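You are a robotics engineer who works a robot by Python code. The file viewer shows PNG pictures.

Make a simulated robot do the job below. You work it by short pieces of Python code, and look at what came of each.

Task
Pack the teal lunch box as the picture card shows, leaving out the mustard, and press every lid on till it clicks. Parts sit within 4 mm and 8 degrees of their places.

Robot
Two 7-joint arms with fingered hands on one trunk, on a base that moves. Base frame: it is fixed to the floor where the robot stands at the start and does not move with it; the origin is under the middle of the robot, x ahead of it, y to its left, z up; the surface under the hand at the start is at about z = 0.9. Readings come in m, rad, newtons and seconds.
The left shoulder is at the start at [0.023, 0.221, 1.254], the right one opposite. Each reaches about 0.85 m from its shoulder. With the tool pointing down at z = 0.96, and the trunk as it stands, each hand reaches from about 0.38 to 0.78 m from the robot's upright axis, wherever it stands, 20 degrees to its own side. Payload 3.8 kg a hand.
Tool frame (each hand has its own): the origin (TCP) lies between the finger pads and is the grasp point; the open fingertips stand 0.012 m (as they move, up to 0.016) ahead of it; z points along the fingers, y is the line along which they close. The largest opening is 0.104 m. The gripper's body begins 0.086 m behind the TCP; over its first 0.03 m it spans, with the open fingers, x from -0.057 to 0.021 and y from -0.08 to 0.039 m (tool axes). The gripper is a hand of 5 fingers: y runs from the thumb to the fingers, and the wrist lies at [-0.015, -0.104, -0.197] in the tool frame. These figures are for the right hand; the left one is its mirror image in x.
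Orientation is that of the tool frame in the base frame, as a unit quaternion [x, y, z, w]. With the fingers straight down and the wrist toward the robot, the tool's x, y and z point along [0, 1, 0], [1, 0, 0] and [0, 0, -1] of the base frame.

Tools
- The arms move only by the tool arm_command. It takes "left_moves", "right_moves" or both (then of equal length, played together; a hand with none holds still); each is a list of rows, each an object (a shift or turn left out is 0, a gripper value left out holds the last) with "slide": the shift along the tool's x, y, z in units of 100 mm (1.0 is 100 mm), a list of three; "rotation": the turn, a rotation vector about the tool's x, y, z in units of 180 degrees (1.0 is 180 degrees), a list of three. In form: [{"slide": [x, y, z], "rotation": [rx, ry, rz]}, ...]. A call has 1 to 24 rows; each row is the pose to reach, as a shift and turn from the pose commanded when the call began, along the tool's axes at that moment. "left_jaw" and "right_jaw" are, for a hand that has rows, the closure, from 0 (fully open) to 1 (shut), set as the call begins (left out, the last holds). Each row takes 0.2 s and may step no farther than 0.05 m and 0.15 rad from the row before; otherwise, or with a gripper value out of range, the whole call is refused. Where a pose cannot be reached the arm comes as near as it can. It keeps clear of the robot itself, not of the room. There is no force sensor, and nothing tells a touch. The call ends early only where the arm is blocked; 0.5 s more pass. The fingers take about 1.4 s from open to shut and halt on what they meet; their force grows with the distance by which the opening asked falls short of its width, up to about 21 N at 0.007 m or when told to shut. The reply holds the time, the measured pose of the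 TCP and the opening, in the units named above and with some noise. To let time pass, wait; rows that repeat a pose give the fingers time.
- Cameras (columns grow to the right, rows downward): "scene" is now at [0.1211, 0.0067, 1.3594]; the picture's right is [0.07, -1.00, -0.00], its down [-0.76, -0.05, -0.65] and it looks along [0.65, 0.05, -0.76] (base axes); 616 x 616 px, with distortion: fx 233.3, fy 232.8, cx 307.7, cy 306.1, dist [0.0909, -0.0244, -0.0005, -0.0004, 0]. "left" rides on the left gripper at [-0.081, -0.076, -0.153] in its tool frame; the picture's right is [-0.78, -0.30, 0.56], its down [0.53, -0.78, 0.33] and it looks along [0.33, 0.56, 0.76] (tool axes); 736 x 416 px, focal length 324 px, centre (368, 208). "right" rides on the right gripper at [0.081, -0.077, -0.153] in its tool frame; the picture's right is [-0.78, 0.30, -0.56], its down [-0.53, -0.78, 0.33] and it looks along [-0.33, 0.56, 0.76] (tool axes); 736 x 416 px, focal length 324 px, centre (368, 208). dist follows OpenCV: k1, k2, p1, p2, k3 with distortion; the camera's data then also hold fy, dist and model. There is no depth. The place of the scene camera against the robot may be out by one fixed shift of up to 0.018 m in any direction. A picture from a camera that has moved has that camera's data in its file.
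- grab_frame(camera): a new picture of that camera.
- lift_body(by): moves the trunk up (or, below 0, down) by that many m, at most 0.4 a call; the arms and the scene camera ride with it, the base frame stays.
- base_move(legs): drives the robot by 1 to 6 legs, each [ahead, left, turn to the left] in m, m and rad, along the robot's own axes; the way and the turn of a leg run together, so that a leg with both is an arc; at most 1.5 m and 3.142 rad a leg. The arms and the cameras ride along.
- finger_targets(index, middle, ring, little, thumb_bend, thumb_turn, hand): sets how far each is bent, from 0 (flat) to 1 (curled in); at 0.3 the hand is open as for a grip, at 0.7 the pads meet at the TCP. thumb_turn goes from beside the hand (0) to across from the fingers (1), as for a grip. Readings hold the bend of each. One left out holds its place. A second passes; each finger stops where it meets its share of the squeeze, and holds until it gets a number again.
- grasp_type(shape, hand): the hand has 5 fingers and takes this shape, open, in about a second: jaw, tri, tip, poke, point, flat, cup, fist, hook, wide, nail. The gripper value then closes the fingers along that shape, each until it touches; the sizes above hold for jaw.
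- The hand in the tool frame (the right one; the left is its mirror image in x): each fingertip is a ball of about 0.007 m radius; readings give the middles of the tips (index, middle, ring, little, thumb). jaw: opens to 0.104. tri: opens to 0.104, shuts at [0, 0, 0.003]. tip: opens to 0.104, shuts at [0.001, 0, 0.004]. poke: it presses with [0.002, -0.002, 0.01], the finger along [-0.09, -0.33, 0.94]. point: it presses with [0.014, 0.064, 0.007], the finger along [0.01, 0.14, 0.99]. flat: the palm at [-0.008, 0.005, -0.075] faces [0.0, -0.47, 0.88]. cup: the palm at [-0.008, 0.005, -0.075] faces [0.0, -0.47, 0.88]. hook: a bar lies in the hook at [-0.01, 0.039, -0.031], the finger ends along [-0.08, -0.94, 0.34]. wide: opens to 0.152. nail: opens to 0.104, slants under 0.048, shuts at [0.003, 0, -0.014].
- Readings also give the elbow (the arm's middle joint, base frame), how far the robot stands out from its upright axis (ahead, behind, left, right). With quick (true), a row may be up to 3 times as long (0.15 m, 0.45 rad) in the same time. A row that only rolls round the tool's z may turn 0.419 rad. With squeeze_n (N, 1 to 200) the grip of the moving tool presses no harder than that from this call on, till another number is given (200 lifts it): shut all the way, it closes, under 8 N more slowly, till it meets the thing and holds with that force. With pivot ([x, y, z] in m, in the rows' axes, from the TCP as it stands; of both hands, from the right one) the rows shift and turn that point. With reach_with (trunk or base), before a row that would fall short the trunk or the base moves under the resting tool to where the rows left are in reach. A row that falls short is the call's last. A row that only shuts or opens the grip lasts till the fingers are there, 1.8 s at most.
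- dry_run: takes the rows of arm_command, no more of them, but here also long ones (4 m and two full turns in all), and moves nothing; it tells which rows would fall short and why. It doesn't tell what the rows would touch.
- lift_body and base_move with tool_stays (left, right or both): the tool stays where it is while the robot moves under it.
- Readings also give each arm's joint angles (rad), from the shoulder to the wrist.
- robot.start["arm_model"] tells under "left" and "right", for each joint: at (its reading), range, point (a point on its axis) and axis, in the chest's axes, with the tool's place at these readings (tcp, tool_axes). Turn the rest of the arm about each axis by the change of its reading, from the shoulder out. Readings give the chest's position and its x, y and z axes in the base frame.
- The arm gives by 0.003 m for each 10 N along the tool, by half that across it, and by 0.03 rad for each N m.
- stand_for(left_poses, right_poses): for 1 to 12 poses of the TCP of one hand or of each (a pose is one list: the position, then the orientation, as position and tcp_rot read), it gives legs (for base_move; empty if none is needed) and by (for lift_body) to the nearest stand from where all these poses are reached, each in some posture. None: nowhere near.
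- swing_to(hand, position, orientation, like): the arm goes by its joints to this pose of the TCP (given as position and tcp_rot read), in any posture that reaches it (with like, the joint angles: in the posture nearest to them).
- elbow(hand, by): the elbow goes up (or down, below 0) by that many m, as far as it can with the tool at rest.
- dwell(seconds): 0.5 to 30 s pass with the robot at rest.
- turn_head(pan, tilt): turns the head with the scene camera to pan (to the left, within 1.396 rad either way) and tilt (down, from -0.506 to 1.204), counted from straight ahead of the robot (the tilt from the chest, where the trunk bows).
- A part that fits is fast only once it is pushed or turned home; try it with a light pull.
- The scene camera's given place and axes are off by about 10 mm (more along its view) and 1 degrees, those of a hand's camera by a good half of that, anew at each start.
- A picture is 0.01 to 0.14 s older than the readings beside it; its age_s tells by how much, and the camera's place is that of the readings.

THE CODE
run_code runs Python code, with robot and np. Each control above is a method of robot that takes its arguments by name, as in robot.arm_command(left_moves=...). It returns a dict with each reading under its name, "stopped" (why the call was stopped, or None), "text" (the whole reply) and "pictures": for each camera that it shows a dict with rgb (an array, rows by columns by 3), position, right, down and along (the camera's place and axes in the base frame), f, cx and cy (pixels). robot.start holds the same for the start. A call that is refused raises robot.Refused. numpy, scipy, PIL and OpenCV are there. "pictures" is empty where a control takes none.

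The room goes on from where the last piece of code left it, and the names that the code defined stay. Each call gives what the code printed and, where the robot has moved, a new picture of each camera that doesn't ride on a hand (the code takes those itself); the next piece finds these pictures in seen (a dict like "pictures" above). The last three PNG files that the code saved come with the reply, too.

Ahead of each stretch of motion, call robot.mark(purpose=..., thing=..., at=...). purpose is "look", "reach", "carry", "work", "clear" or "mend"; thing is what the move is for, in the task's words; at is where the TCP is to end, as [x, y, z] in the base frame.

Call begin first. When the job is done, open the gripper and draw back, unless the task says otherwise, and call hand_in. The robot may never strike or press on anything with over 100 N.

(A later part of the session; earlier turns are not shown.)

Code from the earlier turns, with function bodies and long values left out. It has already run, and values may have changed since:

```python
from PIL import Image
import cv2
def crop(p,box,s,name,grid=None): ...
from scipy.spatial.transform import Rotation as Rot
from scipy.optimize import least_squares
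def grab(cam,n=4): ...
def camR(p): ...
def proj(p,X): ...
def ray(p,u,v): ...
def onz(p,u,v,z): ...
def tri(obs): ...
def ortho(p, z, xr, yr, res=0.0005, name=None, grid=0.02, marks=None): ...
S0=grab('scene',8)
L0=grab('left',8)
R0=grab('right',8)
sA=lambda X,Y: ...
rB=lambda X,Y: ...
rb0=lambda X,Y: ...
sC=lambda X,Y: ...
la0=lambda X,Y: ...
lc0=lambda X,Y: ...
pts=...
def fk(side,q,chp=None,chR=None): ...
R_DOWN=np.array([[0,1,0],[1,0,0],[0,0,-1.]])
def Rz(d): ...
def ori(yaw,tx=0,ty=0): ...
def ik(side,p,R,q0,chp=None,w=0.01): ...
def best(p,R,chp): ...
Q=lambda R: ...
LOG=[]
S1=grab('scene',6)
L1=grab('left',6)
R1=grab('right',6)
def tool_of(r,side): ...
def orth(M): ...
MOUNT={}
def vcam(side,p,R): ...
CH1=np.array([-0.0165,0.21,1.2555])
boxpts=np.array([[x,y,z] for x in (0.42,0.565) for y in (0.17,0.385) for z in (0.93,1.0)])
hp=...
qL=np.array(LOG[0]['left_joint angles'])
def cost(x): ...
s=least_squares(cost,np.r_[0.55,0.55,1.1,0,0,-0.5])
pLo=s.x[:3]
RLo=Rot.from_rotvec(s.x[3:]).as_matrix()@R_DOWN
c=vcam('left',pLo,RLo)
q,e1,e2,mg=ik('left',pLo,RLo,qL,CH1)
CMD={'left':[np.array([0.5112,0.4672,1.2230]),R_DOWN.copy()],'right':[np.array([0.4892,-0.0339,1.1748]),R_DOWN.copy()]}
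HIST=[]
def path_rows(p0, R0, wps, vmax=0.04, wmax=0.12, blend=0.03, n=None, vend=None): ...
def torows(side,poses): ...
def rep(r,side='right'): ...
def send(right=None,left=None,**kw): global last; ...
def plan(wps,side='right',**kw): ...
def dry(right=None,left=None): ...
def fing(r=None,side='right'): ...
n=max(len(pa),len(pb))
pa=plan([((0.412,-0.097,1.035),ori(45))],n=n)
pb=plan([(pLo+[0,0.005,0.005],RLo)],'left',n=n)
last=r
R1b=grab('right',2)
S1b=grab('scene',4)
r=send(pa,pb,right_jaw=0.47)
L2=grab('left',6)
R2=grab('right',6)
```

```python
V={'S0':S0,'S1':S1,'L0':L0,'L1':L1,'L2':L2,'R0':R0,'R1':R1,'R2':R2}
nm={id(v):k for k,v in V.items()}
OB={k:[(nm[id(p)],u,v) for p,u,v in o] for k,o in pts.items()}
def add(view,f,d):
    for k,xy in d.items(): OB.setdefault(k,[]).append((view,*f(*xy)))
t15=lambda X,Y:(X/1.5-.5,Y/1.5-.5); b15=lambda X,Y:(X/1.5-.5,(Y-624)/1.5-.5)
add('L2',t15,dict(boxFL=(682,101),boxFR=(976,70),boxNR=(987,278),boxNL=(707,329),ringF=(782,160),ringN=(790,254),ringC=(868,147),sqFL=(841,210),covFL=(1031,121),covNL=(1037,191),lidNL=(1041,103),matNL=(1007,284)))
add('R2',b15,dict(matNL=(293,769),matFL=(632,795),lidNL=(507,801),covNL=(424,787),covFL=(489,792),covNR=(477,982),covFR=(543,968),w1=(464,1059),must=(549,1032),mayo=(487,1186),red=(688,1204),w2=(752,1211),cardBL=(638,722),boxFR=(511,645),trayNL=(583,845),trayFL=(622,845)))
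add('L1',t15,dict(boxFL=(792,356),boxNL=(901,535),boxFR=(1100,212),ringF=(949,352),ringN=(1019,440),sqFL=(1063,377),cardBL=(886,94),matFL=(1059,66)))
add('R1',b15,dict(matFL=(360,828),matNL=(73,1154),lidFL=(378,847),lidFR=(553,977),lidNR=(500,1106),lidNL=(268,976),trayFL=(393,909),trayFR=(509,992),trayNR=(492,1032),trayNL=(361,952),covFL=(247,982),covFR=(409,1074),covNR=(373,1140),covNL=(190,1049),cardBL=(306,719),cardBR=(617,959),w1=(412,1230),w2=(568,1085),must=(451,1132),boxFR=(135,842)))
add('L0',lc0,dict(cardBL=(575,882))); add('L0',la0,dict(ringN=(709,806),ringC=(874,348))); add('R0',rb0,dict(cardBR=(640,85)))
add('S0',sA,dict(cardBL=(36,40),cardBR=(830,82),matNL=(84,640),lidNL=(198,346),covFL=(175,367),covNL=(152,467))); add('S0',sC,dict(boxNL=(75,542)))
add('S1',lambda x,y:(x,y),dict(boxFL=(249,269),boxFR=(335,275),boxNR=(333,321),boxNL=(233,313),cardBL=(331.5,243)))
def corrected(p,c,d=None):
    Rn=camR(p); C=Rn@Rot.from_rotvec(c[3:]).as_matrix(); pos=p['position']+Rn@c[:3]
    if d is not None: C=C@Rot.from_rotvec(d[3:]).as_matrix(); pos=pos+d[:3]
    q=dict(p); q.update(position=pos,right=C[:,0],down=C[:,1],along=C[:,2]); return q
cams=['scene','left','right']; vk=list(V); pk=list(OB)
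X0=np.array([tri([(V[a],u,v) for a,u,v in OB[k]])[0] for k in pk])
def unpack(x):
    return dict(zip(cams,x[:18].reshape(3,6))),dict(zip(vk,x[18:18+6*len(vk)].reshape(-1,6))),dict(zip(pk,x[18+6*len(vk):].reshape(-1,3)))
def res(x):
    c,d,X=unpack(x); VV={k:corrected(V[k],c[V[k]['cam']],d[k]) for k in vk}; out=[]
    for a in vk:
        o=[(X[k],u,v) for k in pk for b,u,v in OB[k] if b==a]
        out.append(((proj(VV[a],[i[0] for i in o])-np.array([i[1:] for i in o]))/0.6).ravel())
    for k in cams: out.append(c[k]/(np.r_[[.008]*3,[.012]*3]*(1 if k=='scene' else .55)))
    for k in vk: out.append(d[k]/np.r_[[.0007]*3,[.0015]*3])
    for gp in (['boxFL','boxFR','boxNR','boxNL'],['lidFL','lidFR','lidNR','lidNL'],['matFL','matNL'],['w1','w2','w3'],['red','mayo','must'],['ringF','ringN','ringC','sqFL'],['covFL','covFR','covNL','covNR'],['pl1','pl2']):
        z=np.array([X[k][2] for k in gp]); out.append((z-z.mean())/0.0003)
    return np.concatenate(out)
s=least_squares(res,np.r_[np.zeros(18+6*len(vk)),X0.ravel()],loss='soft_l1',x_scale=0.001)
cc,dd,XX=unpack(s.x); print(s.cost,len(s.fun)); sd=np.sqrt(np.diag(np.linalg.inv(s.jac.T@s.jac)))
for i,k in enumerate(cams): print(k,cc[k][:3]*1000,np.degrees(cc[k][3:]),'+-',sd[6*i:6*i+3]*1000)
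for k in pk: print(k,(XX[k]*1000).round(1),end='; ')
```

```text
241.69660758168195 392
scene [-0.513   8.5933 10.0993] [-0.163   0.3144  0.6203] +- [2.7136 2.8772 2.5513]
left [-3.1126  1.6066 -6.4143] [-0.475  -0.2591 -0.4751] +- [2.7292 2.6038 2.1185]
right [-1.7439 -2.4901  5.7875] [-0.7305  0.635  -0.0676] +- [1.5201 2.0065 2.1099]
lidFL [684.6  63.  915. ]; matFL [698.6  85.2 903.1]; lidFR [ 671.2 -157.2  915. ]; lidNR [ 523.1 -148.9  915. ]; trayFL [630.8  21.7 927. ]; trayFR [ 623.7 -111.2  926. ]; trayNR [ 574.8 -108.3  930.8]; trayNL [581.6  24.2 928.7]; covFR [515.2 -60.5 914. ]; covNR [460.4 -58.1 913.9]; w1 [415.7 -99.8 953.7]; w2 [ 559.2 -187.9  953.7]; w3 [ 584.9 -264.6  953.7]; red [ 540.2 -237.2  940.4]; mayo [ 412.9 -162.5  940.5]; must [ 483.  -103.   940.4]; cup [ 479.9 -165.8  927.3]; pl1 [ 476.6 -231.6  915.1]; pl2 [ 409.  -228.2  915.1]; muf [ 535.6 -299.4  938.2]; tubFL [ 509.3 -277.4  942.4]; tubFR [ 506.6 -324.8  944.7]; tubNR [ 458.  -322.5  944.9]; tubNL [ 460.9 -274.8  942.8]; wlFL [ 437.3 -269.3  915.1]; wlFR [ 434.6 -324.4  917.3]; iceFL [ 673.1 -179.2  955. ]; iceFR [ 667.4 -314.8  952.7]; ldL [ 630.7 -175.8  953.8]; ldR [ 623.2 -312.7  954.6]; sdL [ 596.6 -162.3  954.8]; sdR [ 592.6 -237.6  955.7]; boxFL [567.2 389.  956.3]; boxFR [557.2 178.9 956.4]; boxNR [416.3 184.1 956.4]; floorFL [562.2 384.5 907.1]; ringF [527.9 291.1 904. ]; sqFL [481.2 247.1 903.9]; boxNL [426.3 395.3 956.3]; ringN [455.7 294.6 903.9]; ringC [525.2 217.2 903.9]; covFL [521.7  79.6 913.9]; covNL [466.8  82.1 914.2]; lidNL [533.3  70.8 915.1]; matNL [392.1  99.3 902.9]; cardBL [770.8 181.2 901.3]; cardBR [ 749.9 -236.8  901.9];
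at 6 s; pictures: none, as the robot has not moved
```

```python
src=r'''
from scipy.ndimage import map_coordinates, gaussian_filter1d
# ---- primitives: dict(kind,R,t,dims..., edges)
def pose(P,n):
    return Rz(P[n+'.a'])@Rot.from_euler('xy',[P.get(n+'.rx',0),P.get(n+'.ry',0)],degrees=True).as_matrix() if (n+'.rx' in P) else Rz(P.get(n+'.a',0)), np.array([P[n+'.x'],P[n+'.y'],P[n+'.z']])/1000
def pbox(name,R,t,c,lx,ly,z0,z1,edges='tvb',trim=2.0,step=4.0,solid=True,n=None):
    return dict(name=name,kind='box',R=R,t=t+R@np.array([c[0],c[1],0])/1000,lx=lx/1000,ly=ly/1000,z0=z0/1000,z1=z1/1000,edges=edges,trim=trim/1000,solid=solid)
def pcyl(name,R,t,c,r,z0,z1,edges='tvb',solid=True,r0=None):
    return dict(name=name,kind='cyl',R=R,t=t+R@np.array([c[0],c[1],0])/1000,r=r/1000,r0=(r if r0 is None else r0)/1000,z0=z0/1000,z1=z1/1000,edges=edges,solid=solid)
NS={}
def samples(pr,cpos):
    # returns points, tangents, visible flag, silhouette flag
    R,t=pr['R'],pr['t']; c=R.T@(cpos-t); X=[];T=[];Vv=[];Sl=[]; E=pr['edges']
    if pr['kind']=='box':
        hx,hy=pr['lx']/2,pr['ly']/2; z0,z1=pr['z0'],pr['z1']; tr=pr['trim']
        key=pr['name']
        if key not in NS: NS[key]=[max(2,int((l-2*tr)/0.003)) for l in (pr['lx'],pr['ly'],z1-z0)]
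        nx,ny,nz=NS[key]
        fx={s:s*c[0]>hx for s in(1,-1)}; fy={s:s*c[1]>hy for s in(1,-1)}; ft=c[2]>z1; fb=c[2]<z0
        def seg(a,b,n,f1,f2):
            a=np.array(a);b=np.array(b); d=b-a; l=np.linalg.norm(d); d=d/l; e=min(tr,l*.3); u=np.linspace(e,l-e,n)
            X.append(a+u[:,None]*d);T.append(np.tile(d,(n,1)));Vv.append(np.full(n,f1 or f2));Sl.append(np.full(n,f1!=f2))
        for s in (1,-1):
            for ch,z,f in (('t',z1,ft),('b',z0,fb)):
                if ch in E:
                    seg((s*hx,-hy,z),(s*hx,hy,z),ny,fx[s],f); seg((-hx,s*hy,z),(hx,s*hy,z),nx,fy[s],f)
            if 'v' in E:
                for s2 in (1,-1): seg((s*hx,s2*hy,z0),(s*hx,s2*hy,z1),nz,fx[s],fy[s2])
    else:
        r,r0,z0,z1=pr['r'],pr['r0'],pr['z0'],pr['z1']; a=np.linspace(0,2*np.pi,40,endpoint=False); u=np.stack([np.cos(a),np.sin(a),0*a],1); tg=np.stack([-np.sin(a),np.cos(a),0*a],1)
        sl=(r-r0)/max(z1-z0,1e-6); rc=r+sl*(c[2]-z1); front=(u@c)>rc
        if 't' in E: X.append(u*r+[0,0,z1]);T.append(tg);Vv.append(np.ones(40,bool));Sl.append(~front)
        if 'b' in E: X.append(u*r0+[0,0,z0]);T.append(tg);Vv.append(front);Sl.append(front)
        if 'v' in E:
            d=np.hypot(c[0],c[1]); ph=np.arctan2(c[1],c[0]); da=np.arccos(np.clip(rc/d,-1,1)); w=np.linspace(.12,.88,8)
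            for s in (1,-1):
                e=np.array([np.cos(ph+s*da),np.sin(ph+s*da),0]); A=e*r0+[0,0,z0]; B=e*r+[0,0,z1]
                X.append(A+w[:,None]*(B-A));T.append(np.tile((B-A)/np.linalg.norm(B-A),(8,1)));Vv.append(np.full(8,d>abs(rc)*1.5));Sl.append(np.ones(8,bool))
    if not X: return np.zeros((0,3)),np.zeros((0,3)),np.zeros(0,bool),np.zeros(0,bool)
    Vv=np.concatenate(Vv);Sl=np.concatenate(Sl)
    if 's' in E: Vv=Vv&Sl
    return np.concatenate(X)@R.T+t,np.concatenate(T)@R.T,Vv,Sl
def hits(pr,X,cpos,grow=0.0):
    R,t=pr['R'],pr['t']; o=(X-t)@R; d=(cpos-X)@R; L=np.linalg.norm(d,axis=1); d=d/L[:,None]; d[np.abs(d)<1e-9]=1e-9
    a=(pr['z0']-grow-o[:,2])/d[:,2]; b=(pr['z1']+grow-o[:,2])/d[:,2]; lo=np.minimum(a,b); hi=np.maximum(a,b)
    if pr['kind']=='box':
        for k,h in ((0,pr['lx']/2+grow),(1,pr['ly']/2+grow)):
            a=(-h-o[:,k])/d[:,k]; b=(h-o[:,k])/d[:,k]; lo=np.maximum(lo,np.minimum(a,b)); hi=np.minimum(hi,np.maximum(a,b))
    else:
        A=d[:,0]**2+d[:,1]**2; B=o[:,0]*d[:,0]+o[:,1]*d[:,1]; C=o[:,0]**2+o[:,1]**2-(pr['r']+grow)**2; D=B*B-A*C; s=np.sqrt(np.maximum(D,0))
        lo=np.maximum(lo,(-B-s)/A); hi=np.where(D>0,np.minimum(hi,(-B+s)/A),-1)
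    return (hi>lo)&(hi>0.004)&(lo<L)
def measure(img,uv,nrm,w,ridge=False):
    s=np.arange(-w-2,w+2.01,0.25); tg=np.stack([-nrm[:,1],nrm[:,0]],1); pr=0
    for o in (-1,0,1):
        xy=uv[:,None,:]+s[None,:,None]*nrm[:,None,:]+o*tg[:,None,:]
        pr=pr+np.stack([map_coordinates(img[...,k],[xy[...,1],xy[...,0]],order=1,mode='nearest') for k in range(3)],-1)/3
    if ridge: g=np.maximum(0,-gaussian_filter1d(pr.sum(-1),3.5,axis=1,order=2))*30
    else: g=np.linalg.norm(gaussian_filter1d(pr,2,axis=1,order=1),axis=-1)*4
    pk=np.zeros_like(g,bool); pk[:,1:-1]=(g[:,1:-1]>g[:,:-2])&(g[:,1:-1]>=g[:,2:]); pk&=(np.abs(s)<=w)
    sc=np.where(pk,np.sqrt(g)*np.exp(-.5*(s/(w*.6))**2),0); i=np.clip(sc.argmax(1),1,len(s)-2); k=np.arange(len(i))
    a,b,c=g[k,i-1],g[k,i],g[k,i+1]; off=s[i]+.25*np.clip(.5*(a-c)/np.minimum(a-2*b+c,-1e-9),-1,1)
    return off,np.where(sc.max(1)>0,b,0)
def assoc(view,prims,use,w,gmin=7):
    cp=view['position']; img=view['rgb'].astype(np.float32); H,W=img.shape[:2]; out=[]
    for pr in prims:
        if not pr['edges'] or not use(pr['name']): continue
        X,T,ok,sl=samples(pr,cp)
        ok=ok&(((X-cp)@view['along'])>0.03)
        uv=proj(view,X); ok&=(uv[:,0]>4)&(uv[:,0]<W-5)&(uv[:,1]>4)&(uv[:,1]<H-5)
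        if not ok.any(): continue
        for o in prims:
            if o is pr or not o['solid']: continue
            same=o['name'].split('/')[0]==pr['name'].split('/')[0]
            ok&=~hits(o,X,cp,-0.0004 if same else 0.0012) if not o['name'].startswith('mat') else True
        if view.get('mask') is not None:
            ii=np.clip(uv.round().astype(int),0,[W-1,H-1]); ok&=~view['mask'][ii[:,1],ii[:,0]]
        idx=np.where(ok)[0]
        if not len(idx): continue
        u=uv[idx]; d=proj(view,X[idx]+T[idx]*1e-4)-u; ln=np.linalg.norm(d,axis=1); d/=ln[:,None]+1e-12; n=np.stack([-d[:,1],d[:,0]],1)
        off,g=measure(img,u,n,w,'r' in pr['edges']); k=g>gmin
        if k.any(): out.append((pr['name'],idx[k],u[k]+n[k]*off[k,None],n[k],np.minimum(1,g[k]/25)**.5))
    return out
def eres(view,prd,asc):
    if not asc: return np.zeros(0)
    X=np.concatenate([samples(prd[a[0]],view['position'])[0][a[1]] for a in asc])
    return ((proj(view,X)-np.concatenate([a[2] for a in asc]))*np.concatenate([a[3] for a in asc])).sum(1)*np.concatenate([a[4] for a in asc])
def overlay(view,prims,box=None,s=3,name='a.png',use=lambda n:True,asc=None):
    H,W=view['rgb'].shape[:2]; box=box or (0,0,W,H)
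    a=np.array(Image.fromarray(view['rgb']).crop(box).resize((int((box[2]-box[0])*s),int((box[3]-box[1])*s)),Image.BICUBIC)).copy()
    cp=view['position']
    for pr in prims:
        if not pr['edges'] or not use(pr['name']): continue
        X,T,ok,sl=samples(pr,cp); ok=ok&(((X-cp)@view['along'])>0.03)
        for o in prims:
            if o is not pr and o['solid'] and not o['name'].startswith('mat'): ok&=~hits(o,X,cp,-0.0004)
        if ok.any():
            for u,v in proj(view,X[ok]):
                if abs(u)<3000 and abs(v)<3000: cv2.circle(a,(int(((u+.5-box[0])*s-.5)*16),int(((v+.5-box[1])*s-.5)*16)),18,(255,0,255),-1,cv2.LINE_AA,4)
    if name: Image.fromarray(a).save(name)
    return a
'''
exec(src); open('lib1.py','w').write(src)
for k in pk:
    VV={a:corrected(V[a],cc[V[a]['cam']],dd[a]) for a in vk}
    e=[(a,(proj(VV[a],XX[k])[0]-[u,v]).round(1).tolist()) for a,u,v in OB[k] if np.abs(proj(VV[a],XX[k])[0]-[u,v]).max()>1.5]
    if e: print(k,e)
for a in vk: print(a,dd[a][:3]*1000,np.degrees(dd[a][3:]))
crop(L2,(425,35,675,230),5.5,'a.png',20); crop(R2,(250,230,540,416),5,'b.png',20); crop(R2,(410,0,736,270),4,'c.png',20)
```

```text
matFL [('R2', [-2.3, 0.3])]
lidNR [('R1', [-0.6, 1.7])]
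w2 [('R2', [-39.9, -63.2])]
must [('R2', [1.7, -0.2])]
covNL [('L2', [-2.2, -0.5]), ('R2', [-1.9, -0.2])]
cardBL [('L1', [0.2, 1.6])]
S0 [-0.3089 -0.1438  0.0338] [-0.0097  0.0269  0.0176]
S1 [ 0.3047  0.1483 -0.1006] [ 0.0072 -0.0219 -0.0101]
L0 [-0.1523 -0.1611  0.1177] [-0.0177  0.0108 -0.0219]
L1 [-0.0676  0.4952  0.1427] [-0.0015 -0.0191  0.0406]
L2 [ 0.1148 -0.2777 -0.1198] [ 0.0036 -0.0032 -0.033 ]
R0 [ 0.2308  0.3243 -0.1678] [-0.0236  0.0224 -0.0018]
R1 [-0.0971 -0.2601  0.104 ] [-0.0021  0.0091  0.0175]
R2 [-0.0171 -0.0438 -0.0117] [ 0.0076 -0.0142 -0.0192]
at 6 s; pictures: a.png, b.png, c.png
```

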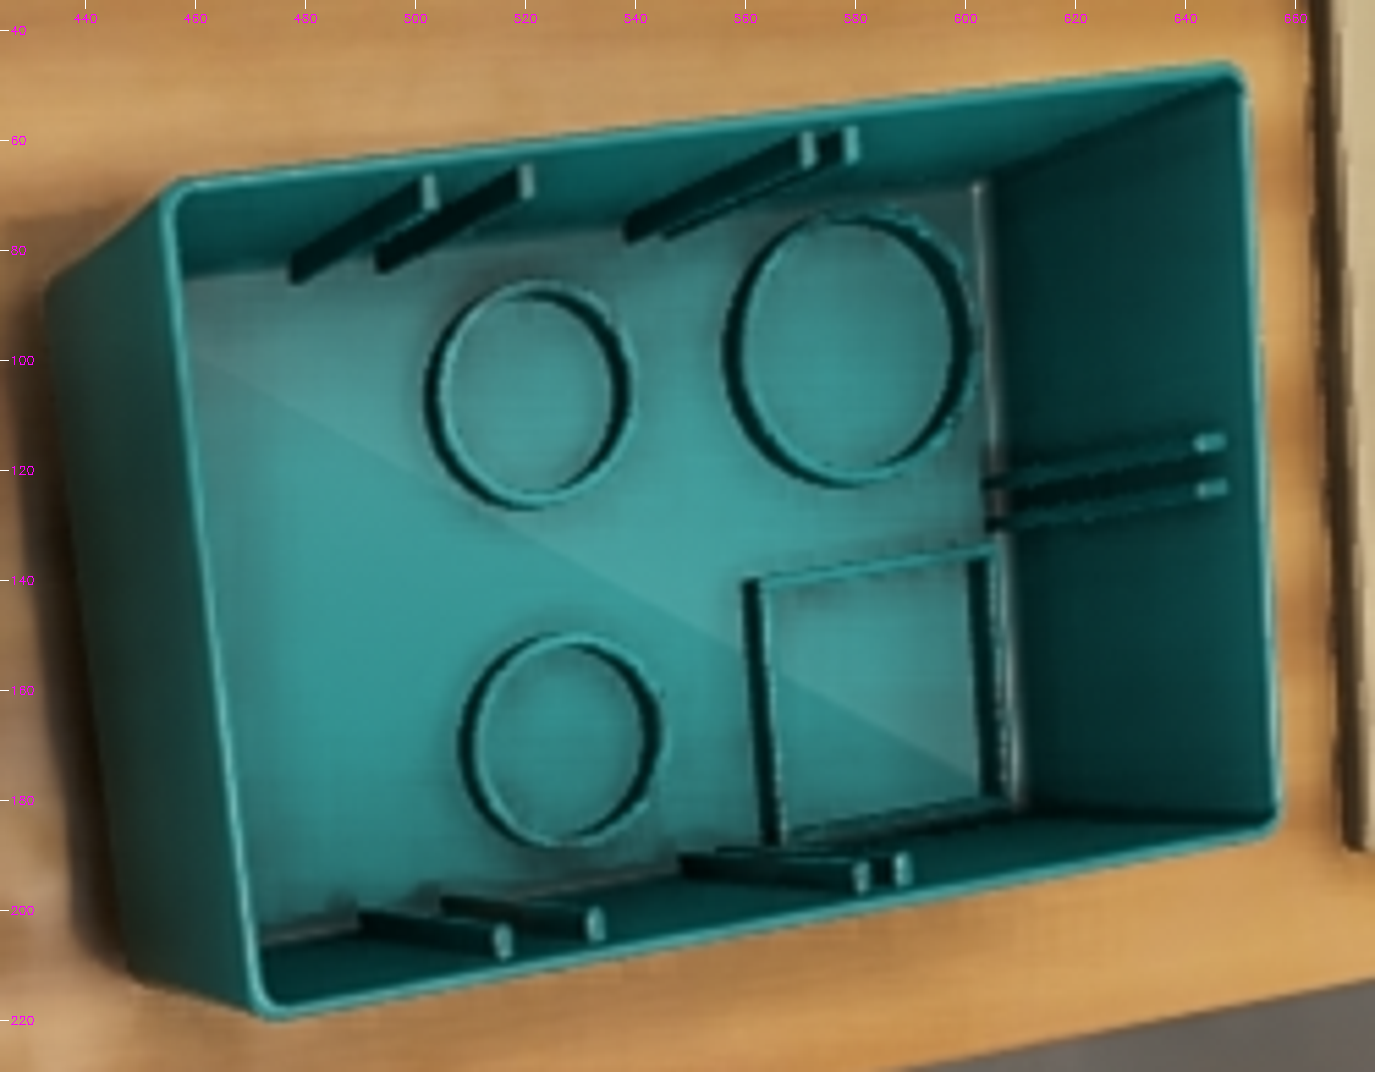

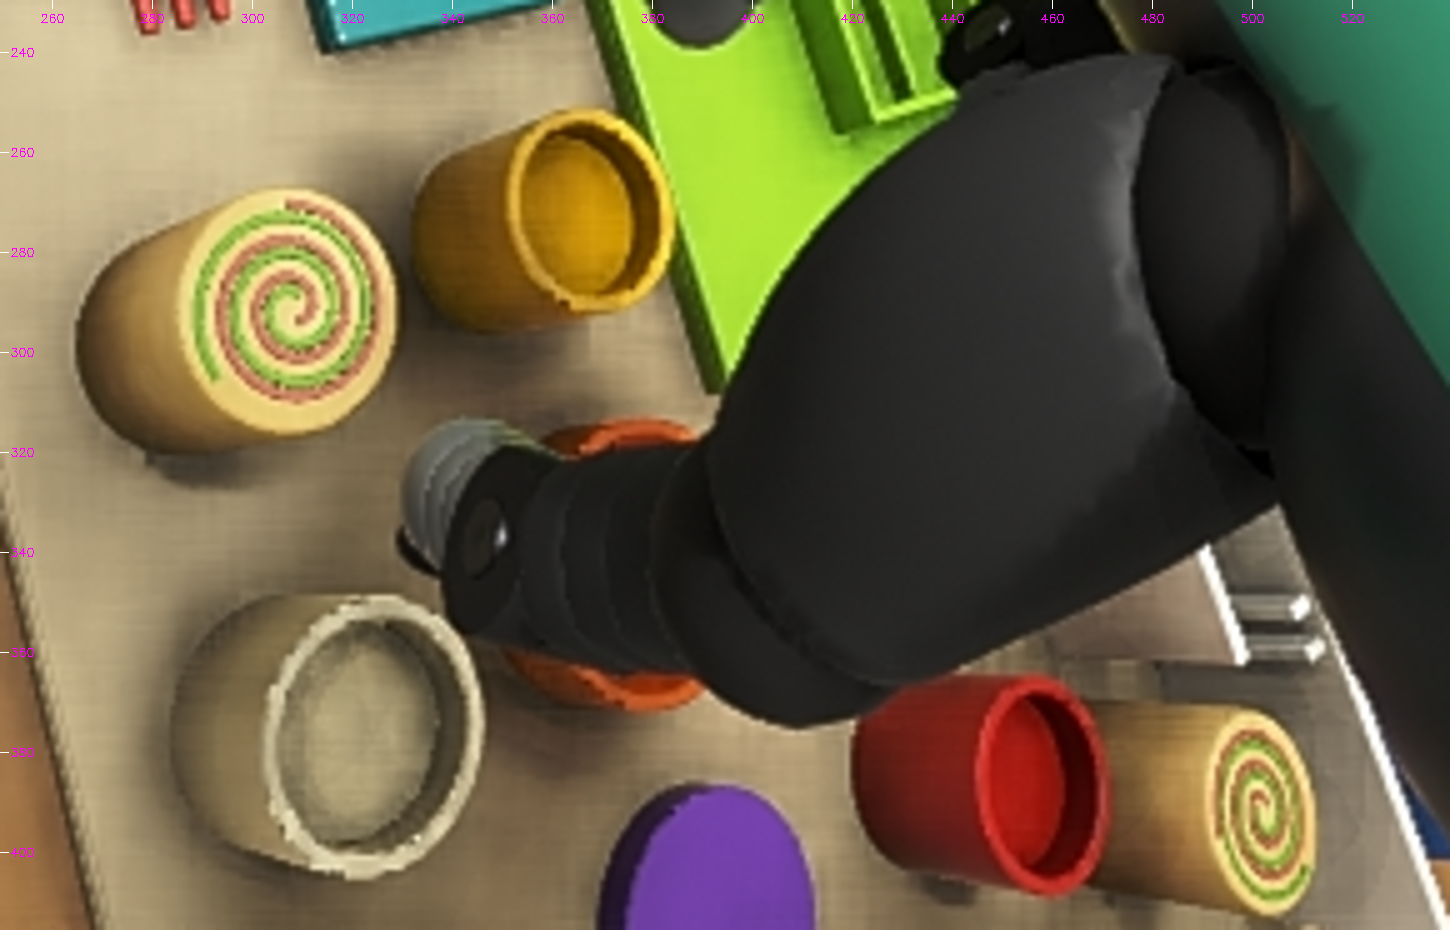

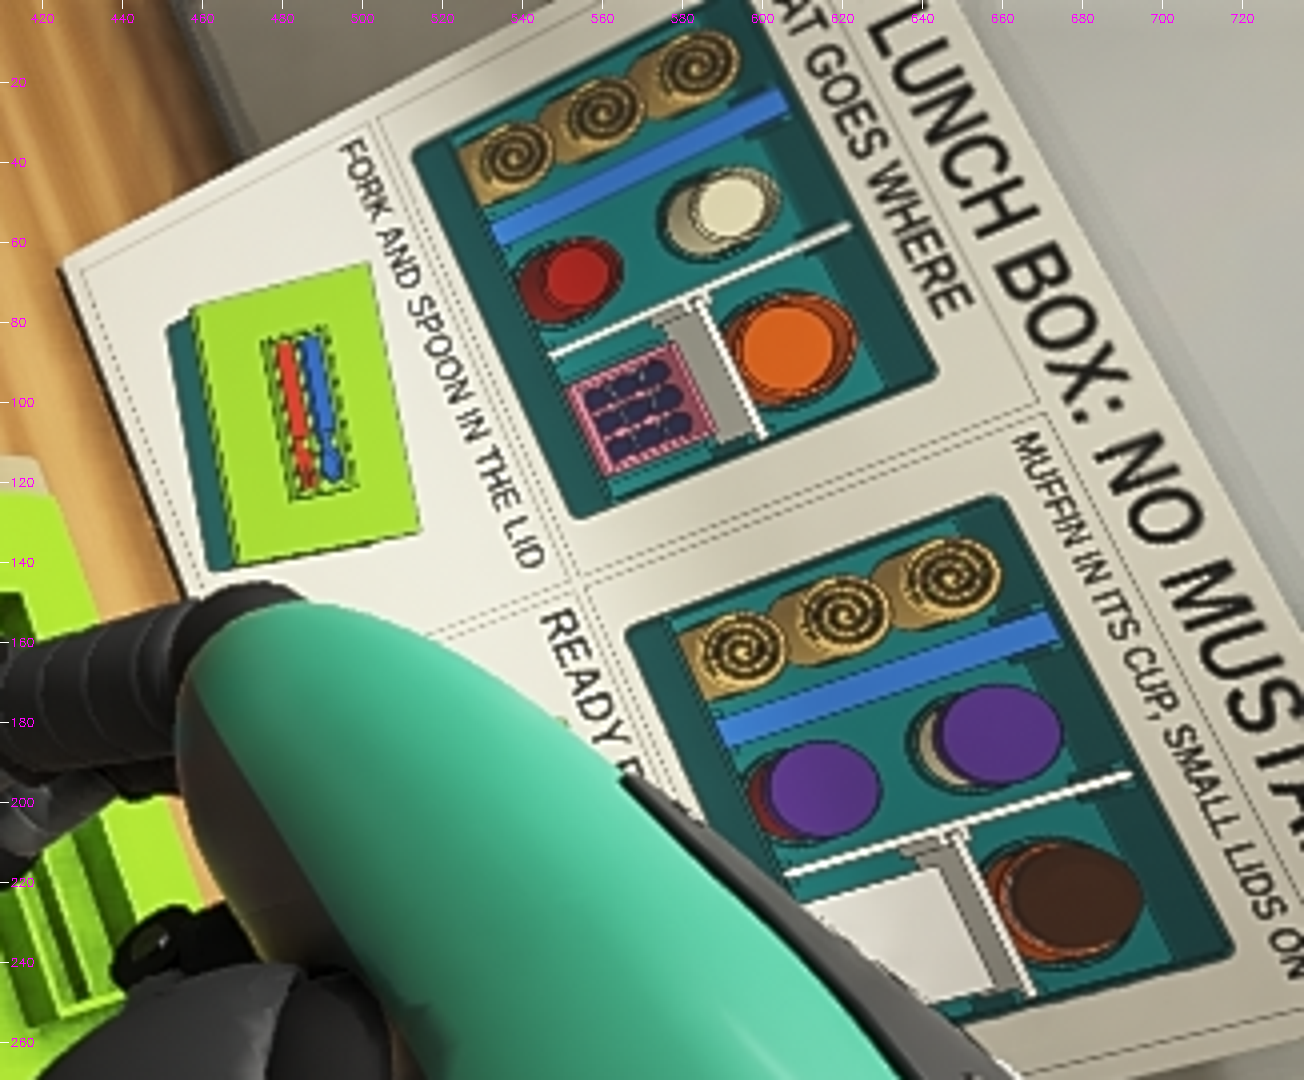

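```python
OB['w3']+= [o for o in OB['w2'] if o[0]=='R2']; OB['w2']=[o for o in OB['w2'] if o[0]!='R2']
l2=lambda X,Y:(425+X/5.5-.5,35+Y/5.5-.5)
add('L2',l2,dict(fi1=(430,190),fi2=(527,181),fd1=(809,148),fd2=(851,144),ni1=(504,939),ni2=(597,922),nd1=(862,877),nd2=(902,868),rs1=(1210,441),rs2=(1212,488)))
add('L0',la0,dict(fi1=(266,406),fi2=(337,376),fd1=(554,275),fd2=(591,258),ni1=(496,1051),ni2=(582,1026),nd1=(861,943),nd2=(908,929),rs1=(1090,402),rs2=(1115,446)))
pk=list(OB); X0=np.array([tri([(VV[a],u,v) for a,u,v in OB[k]])[0] for k in pk])
s=least_squares(res,np.r_[s.x[:18+6*len(vk)],X0.ravel()],loss='soft_l1',x_scale=0.001)
cc,dd,XX=unpack(s.x); print(s.cost,len(s.fun))
for i,k in enumerate(cams): print(k,cc[k][:3]*1000,np.degrees(cc[k][3:]))
VV={a:corrected(V[a],cc[V[a]['cam']],dd[a]) for a in vk}
X={k:v*1000 for k,v in XX.items()}
def rect(n):
    a=[X[n+k] for k in ('FL','FR','NR','NL')]; c=np.mean(a,0); dy=(a[0]-a[1]+a[3]-a[2])/2; dx=(a[0]-a[3]+a[1]-a[2])/2
    return c,np.degrees(np.arctan2(-dy[0],dy[1])),np.linalg.norm(dx),np.linalg.norm(dy)
for n in ('box','lid','tray','cov','tub'): print(n,rect(n))
bc,ba,_,_=rect('box')
for k in 'fi1 fi2 fd1 fd2 ni1 ni2 nd1 nd2 rs1 rs2 ringF ringN ringC sqFL floorFL'.split(): print(k,(Rz(ba).T@(X[k]-[bc[0],bc[1],0])).round(1),end='; ')
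for k in 'w1 w2 w3 red mayo must cup pl1 pl2 muf matNL matFL cardBL iceFL iceFR ldL ldR sdL sdR wlFL wlFR'.split(): print(k,X[k].round(1),end='; ')
ortho(VV['R0'],X['pl1'][2]/1000,(0.36,0.72),(-0.37,0.02),0.0003,'a.png',0.02)
ortho(VV['R1'],X['pl1'][2]/1000-.004,(0.38,0.54),(-0.09,0.11),0.00015,'b.png',0.01)
```

```text
73.91734304894146 432
scene [-0.7466  8.6331  8.8987] [-0.1892  0.2683  0.5418]
left [-3.1414  3.3783 -7.7261] [-0.4537 -0.3422 -0.5722]
right [-2.356  -3.5328  4.3746] [-0.7923  0.6831 -0.2219]
box (array([490.5471, 287.5249, 956.9509]), np.float64(-2.623959162465383), np.float64(141.16408775508327), np.float64(210.95556572357793))
lid (array([602.544, -42.35 , 915.483]), np.float64(-2.9595238396843953), np.float64(149.88627261894527), np.float64(220.3118768896918))
tray (array([602.1842, -42.6428, 928.703 ]), np.float64(-2.898917497490527), np.float64(49.25916098194), np.float64(132.8248001621093))
cov (array([490.3836,  11.4097, 914.4861]), np.float64(-2.5460841026457266), np.float64(54.97076042402337), np.float64(140.44112727165228))
tub (array([ 483.596 , -299.5582,  944.2127]), np.float64(-3.2524851099836183), np.float64(48.69101804874887), np.float64(47.82039171234105))
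fi1 [ 66.2  53.6 950.4]; fi2 [ 66.   34.8 950. ]; fd1 [ 66.3 -20.6 950.7]; fd2 [ 66.3 -29.5 950.4]; ni1 [-66.6  53.5 951.1]; ni2 [-66.6  34.9 951.3]; nd1 [-66.7 -20.8 950.9]; nd2 [-66.6 -29.6 950.6]; rs1 [   4.4 -102.2  950.4]; rs2 [  -4.3 -102.   950.6]; ringF [ 35.9   6.  904.4]; ringN [-36.5   6.  904.3]; ringC [ 36.7 -68.  904.3]; sqFL [ -8.6 -40.2 904.3]; floorFL [ 65.4 100.8 907.8]; w1 [415.4 -99.4 953.2]; w2 [ 559.1 -186.6  953.2]; w3 [ 585.  -264.1  953.1]; red [ 539.7 -236.8  941.9]; mayo [ 412.2 -162.2  941.9]; must [ 482.3 -102.5  941.8]; cup [ 479.5 -165.3  927.8]; pl1 [ 476.3 -231.1  915.7]; pl2 [ 408.5 -227.9  915.7]; muf [ 535.6 -299.   938.6]; matNL [391.2  99.9 903.2]; matFL [697.8  86.1 903.4]; cardBL [769.8 182.2 901.8]; iceFL [ 672.9 -178.3  955.5]; iceFR [ 667.7 -314.3  953. ]; ldL [ 630.4 -175.   954.4]; ldR [ 623.4 -312.2  954.9]; sdL [ 596.3 -161.5  955.4]; sdR [ 592.5 -237.   956.2]; wlFL [ 437.  -269.   915.7]; wlFR [ 434.4 -324.2  917.9];
at 6 s; pictures: a.png, b.png
```

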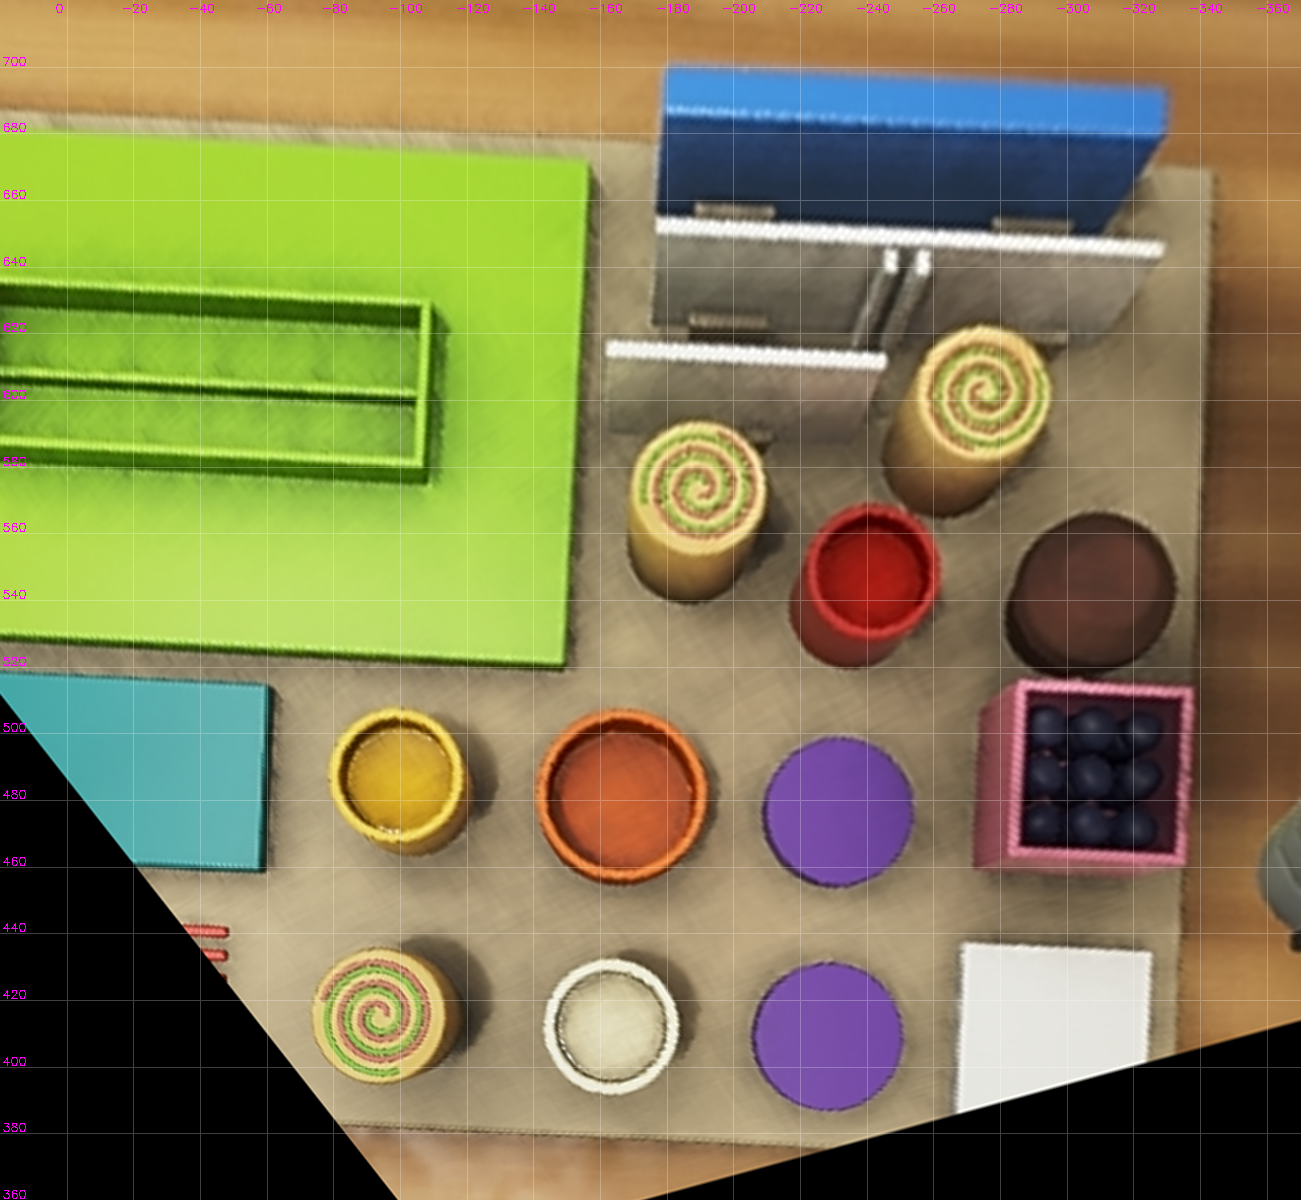

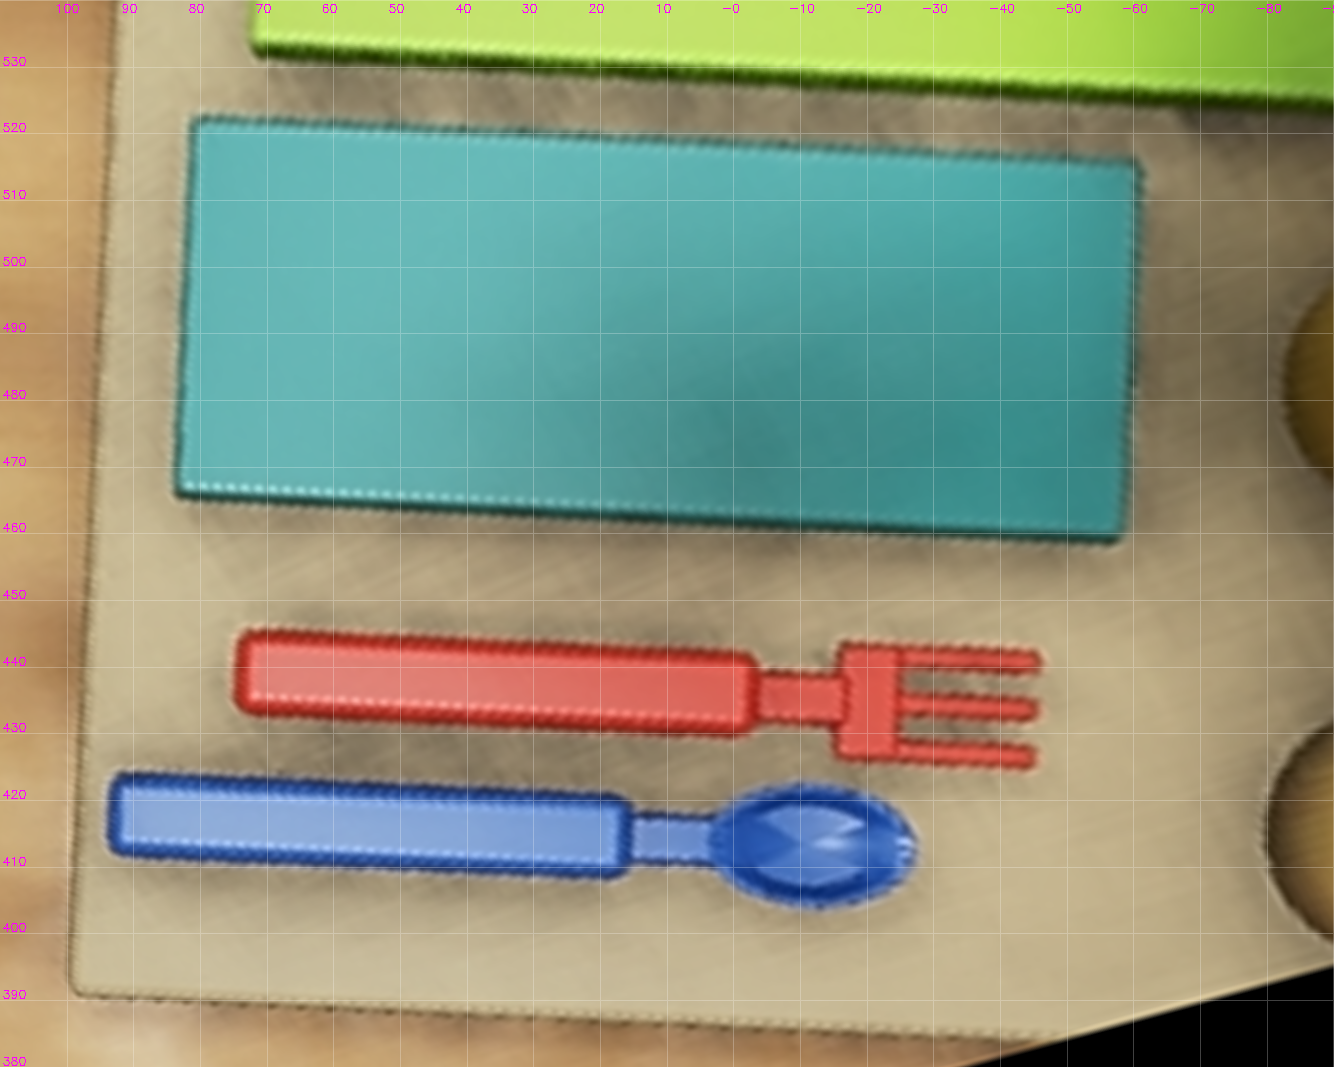

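```python
P={}
def setp(n,**k):
    for a,b in k.items(): P[n+'.'+a]=float(b)
P['zt']=899.5; P['zm']=903.
setp('box',x=490.5,y=287.5,a=-2.62,z=899.5,lx=143.5,ly=213.5,h=57.5,t=2.5,zf=2.5,rx1=36.2,ry1=6,rr=22.5,cx1=36.5,cy1=-68,cr=28.5,sx=-36,sy=-67.5,sl=56,rh=3.0)
setp('mat',x=533,y=-123,a=-2.7,z=899.5,lx=307,ly=432)
for n,(x,y) in dict(w1=(415.4,-99.4),w2=(559.1,-186.6),w3=(585,-264.1),red=(539.7,-236.8),mayo=(412.2,-162.2),must=(482.3,-102.5),cup=(479.5,-165.3),pl1=(476.3,-231.1),pl2=(408.5,-227.9),muf=(535,-298.5)).items(): setp(n,x=x,y=y,z=903,a=0)
setp('wrap',r=18,h=50); setp('pot',r=18.3,h=39,ri=15); setp('cup',r=24.5,h=25,ri=21.5,r0=24.5); setp('pl',r=22,h=12.5,t=6); setp('muf',r=20,h=30)
setp('tub',x=483.6,y=-299.5,z=903,a=-3,lx=49,ly=49,h=41,t=3)
setp('wl',x=408,y=-295.3,z=903,a=-2.7,lx=56,ly=56,h=13,t=6)
setp('lid',x=602.5,y=-42.4,z=903,a=-2.9,lx=150,ly=220,h=12.5,t=6,tx=49.5,ty=133,th=13,tt=2.5)
setp('cov',x=490.4,y=11.4,z=903,a=-2.55,lx=55.5,ly=141,h=11.5,t=5)
setp('ice',x=664.5,y=-246,z=903,a=-2.7,lx=12.5,ly=136,h=51)
setp('ld',x=627,y=-243.6,z=903,a=-2.8,lx=3.2,ly=137,h=51.5)
setp('sd',x=594.4,y=-199.2,z=903,a=-2.8,lx=3.2,ly=75.5,h=52)
setp('fork',x=436.8,y=14,z=903,a=-2.6); setp('spoon',x=415.3,y=33.5,z=903,a=-2.6); setp('hdl',w=12,l=78,h=8,c=21)
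def build(P,only=None):
    o=[]; w=lambda n:(only is None or n in only)
    if w('mat'):
        R,t=pose(P,'mat'); o.append(pbox('mat',R,t,(0,0),P['mat.lx'],P['mat.ly'],0,P['zm']-P['mat.z'],'t',trim=5))
    if w('box'):
        R,t=pose(P,'box'); b=lambda k:P['box.'+k]; lx,ly,h,tt,zf=b('lx'),b('ly'),b('h'),b('t'),b('zf')
        o.append(pbox('box/o',R,t,(0,0),lx,ly,0,h,'ts',trim=9,solid=False))
        o.append(pbox('box/r',R,t,(0,0),lx-tt,ly-tt,h-1,h,'tr',trim=9,solid=False))
        for i,s in enumerate((1,-1)):
            o.append(pbox('box/wx%d'%i,R,t,(s*(lx-tt)/2,0),tt,ly,0,h,'')); o.append(pbox('box/wy%d'%i,R,t,(0,s*(ly-tt)/2),lx,tt,0,h,''))
        for n,c,r in (('F',(b('rx1'),b('ry1')),b('rr')),('N',(-b('rx1'),b('ry1')),b('rr')),('C',(b('cx1'),b('cy1')),b('cr'))):
            o.append(pcyl('box/ring'+n,R,t,c,r-1,zf,zf+b('rh'),'tr',solid=False))
        o.append(pbox('box/sq',R,t,(b('sx'),b('sy')),b('sl')-2,b('sl')-2,zf,zf+b('rh'),'tr',solid=False))
    for n in ('w1','w2','w3'):
        if w(n): R,t=pose(P,n); o.append(pcyl(n,R,t,(0,0),P['wrap.r'],0,P['wrap.h'],'tv'))
    for n in ('red','mayo','must'):
        if w(n): R,t=pose(P,n); o.append(pcyl(n,R,t,(0,0),P['pot.r'],0,P['pot.h'],'tv' if n!='red' else 'tvb')); o.append(pcyl(n+'/i',R,t,(0,0),P['pot.ri'],0,P['pot.h'],'t',solid=False))
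    if w('cup'): R,t=pose(P,'cup'); o.append(pcyl('cup',R,t,(0,0),P['cup.r'],0,P['cup.h'],'tvb',r0=P['cup.r0'])); o.append(pcyl('cup/i',R,t,(0,0),P['cup.ri'],0,P['cup.h'],'t',solid=False))
    for n in ('pl1','pl2'):
        if w(n): R,t=pose(P,n); o.append(pcyl(n,R,t,(0,0),P['pl.r'],P['pl.h']-P['pl.t'],P['pl.h'],'tb'))
    if w('muf'): R,t=pose(P,'muf'); o.append(pcyl('muf',R,t,(0,0),P['muf.r']+3,0,P['muf.h']+3,''))
    if w('tub'):
        R,t=pose(P,'tub'); o.append(pbox('tub',R,t,(0,0),P['tub.lx'],P['tub.ly'],0,P['tub.h'])); o.append(pbox('tub/i',R,t,(0,0),P['tub.lx']-2*P['tub.t'],P['tub.ly']-2*P['tub.t'],0,P['tub.h'],'t',solid=False))
    for n in ('wl','lid','cov'):
        if w(n): R,t=pose(P,n); o.append(pbox(n,R,t,(0,0),P[n+'.lx'],P[n+'.ly'],P[n+'.h']-P[n+'.t'],P[n+'.h'],'tb',trim=3))
    if w('lid'):
        R,t=pose(P,'lid'); l=lambda k:P['lid.'+k]
        o.append(pbox('lid/tray',R,t,(0,0),l('tx'),l('ty'),l('h'),l('h')+l('th'),'b')); o.append(pbox('lid/tr',R,t,(0,0),l('tx')-l('tt'),l('ty')-l('tt'),l('h'),l('h')+l('th'),'tr',solid=False,trim=4))
    for n in ('ice','ld','sd'):
        if w(n): R,t=pose(P,n); o.append(pbox(n,R,t,(0,0),P[n+'.lx'],P[n+'.ly'],0,P[n+'.h'],'tv' if n=='ice' else 'tv'))
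    for n in ('fork','spoon'):
        if w(n): R,t=pose(P,n); o.append(pbox(n,R,t,(0,P['hdl.c']),P['hdl.w'],P['hdl.l'],0,P['hdl.h'],'tbs',trim=3))
    return o
def handmask(side,tips):
    m=np.zeros((416,736),np.uint8); t,M=MOUNT[side]; c=dict(position=t,right=M[:,0],down=M[:,1],along=M[:,2],f=323.7,cx=368.,cy=208.)
    c=corrected(c,cc[side]); uv=proj(c,tips); fl=(lambda p:np.array(p,float)) if side=='right' else (lambda p:np.array([[736-a,b] for a,b in p],float))
    def poly(p): cv2.fillConvexPoly(m,cv2.convexHull(np.array(p).astype(np.int32)),1)
    def circ(p,r): return [np.array(p)+r*np.array([np.cos(a),np.sin(a)]) for a in np.linspace(0,6.28,16)]
    poly(fl([(448,175),(455,140),(490,140),(570,180),(700,290),(736,285),(736,416),(535,416),(490,330)]))
    poly(list(fl([(430,236),(505,236),(505,335),(410,380),(385,350),(392,290)])))
    poly(circ(uv[4],21)+list(fl([(400,290),(420,378)])))
    poly(circ(uv[0],16)+circ(fl([(405,180)])[0],22)); poly(circ(fl([(405,180)])[0],22)+circ(fl([(465,165)])[0],24))
    poly(circ(uv[1],15)+circ(fl([(420,195)])[0],20)); poly(circ(fl([(420,200)])[0],24)+circ(fl([(455,235)])[0],24))
    return m>0
for k,r_ in (('L0',robot.start),('L1',LOG[0]),('L2',last),('R0',robot.start),('R1',LOG[0]),('R2',last)):
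    V[k]['mask']=handmask(V[k]['cam'],np.array(r_[V[k]['cam']+'_fingertips']))
m=np.zeros((616,616),bool); m[:232]=True; V['S0']['mask']=m; V['S1']['mask']=m
VV={a:corrected(V[a],cc[V[a]['cam']],dd[a]) for a in vk}
pr=build(P)
overlay(VV['R0'],pr,(0,20,380,416),3.3,'a.png'); overlay(VV['L2'],pr,(425,0,736,230),4.3,'b.png'); overlay(VV['R2'],pr,(180,0,540,416),3.2,'c.png');
```

```text
at 6 s; pictures: a.png, b.png, c.png
```

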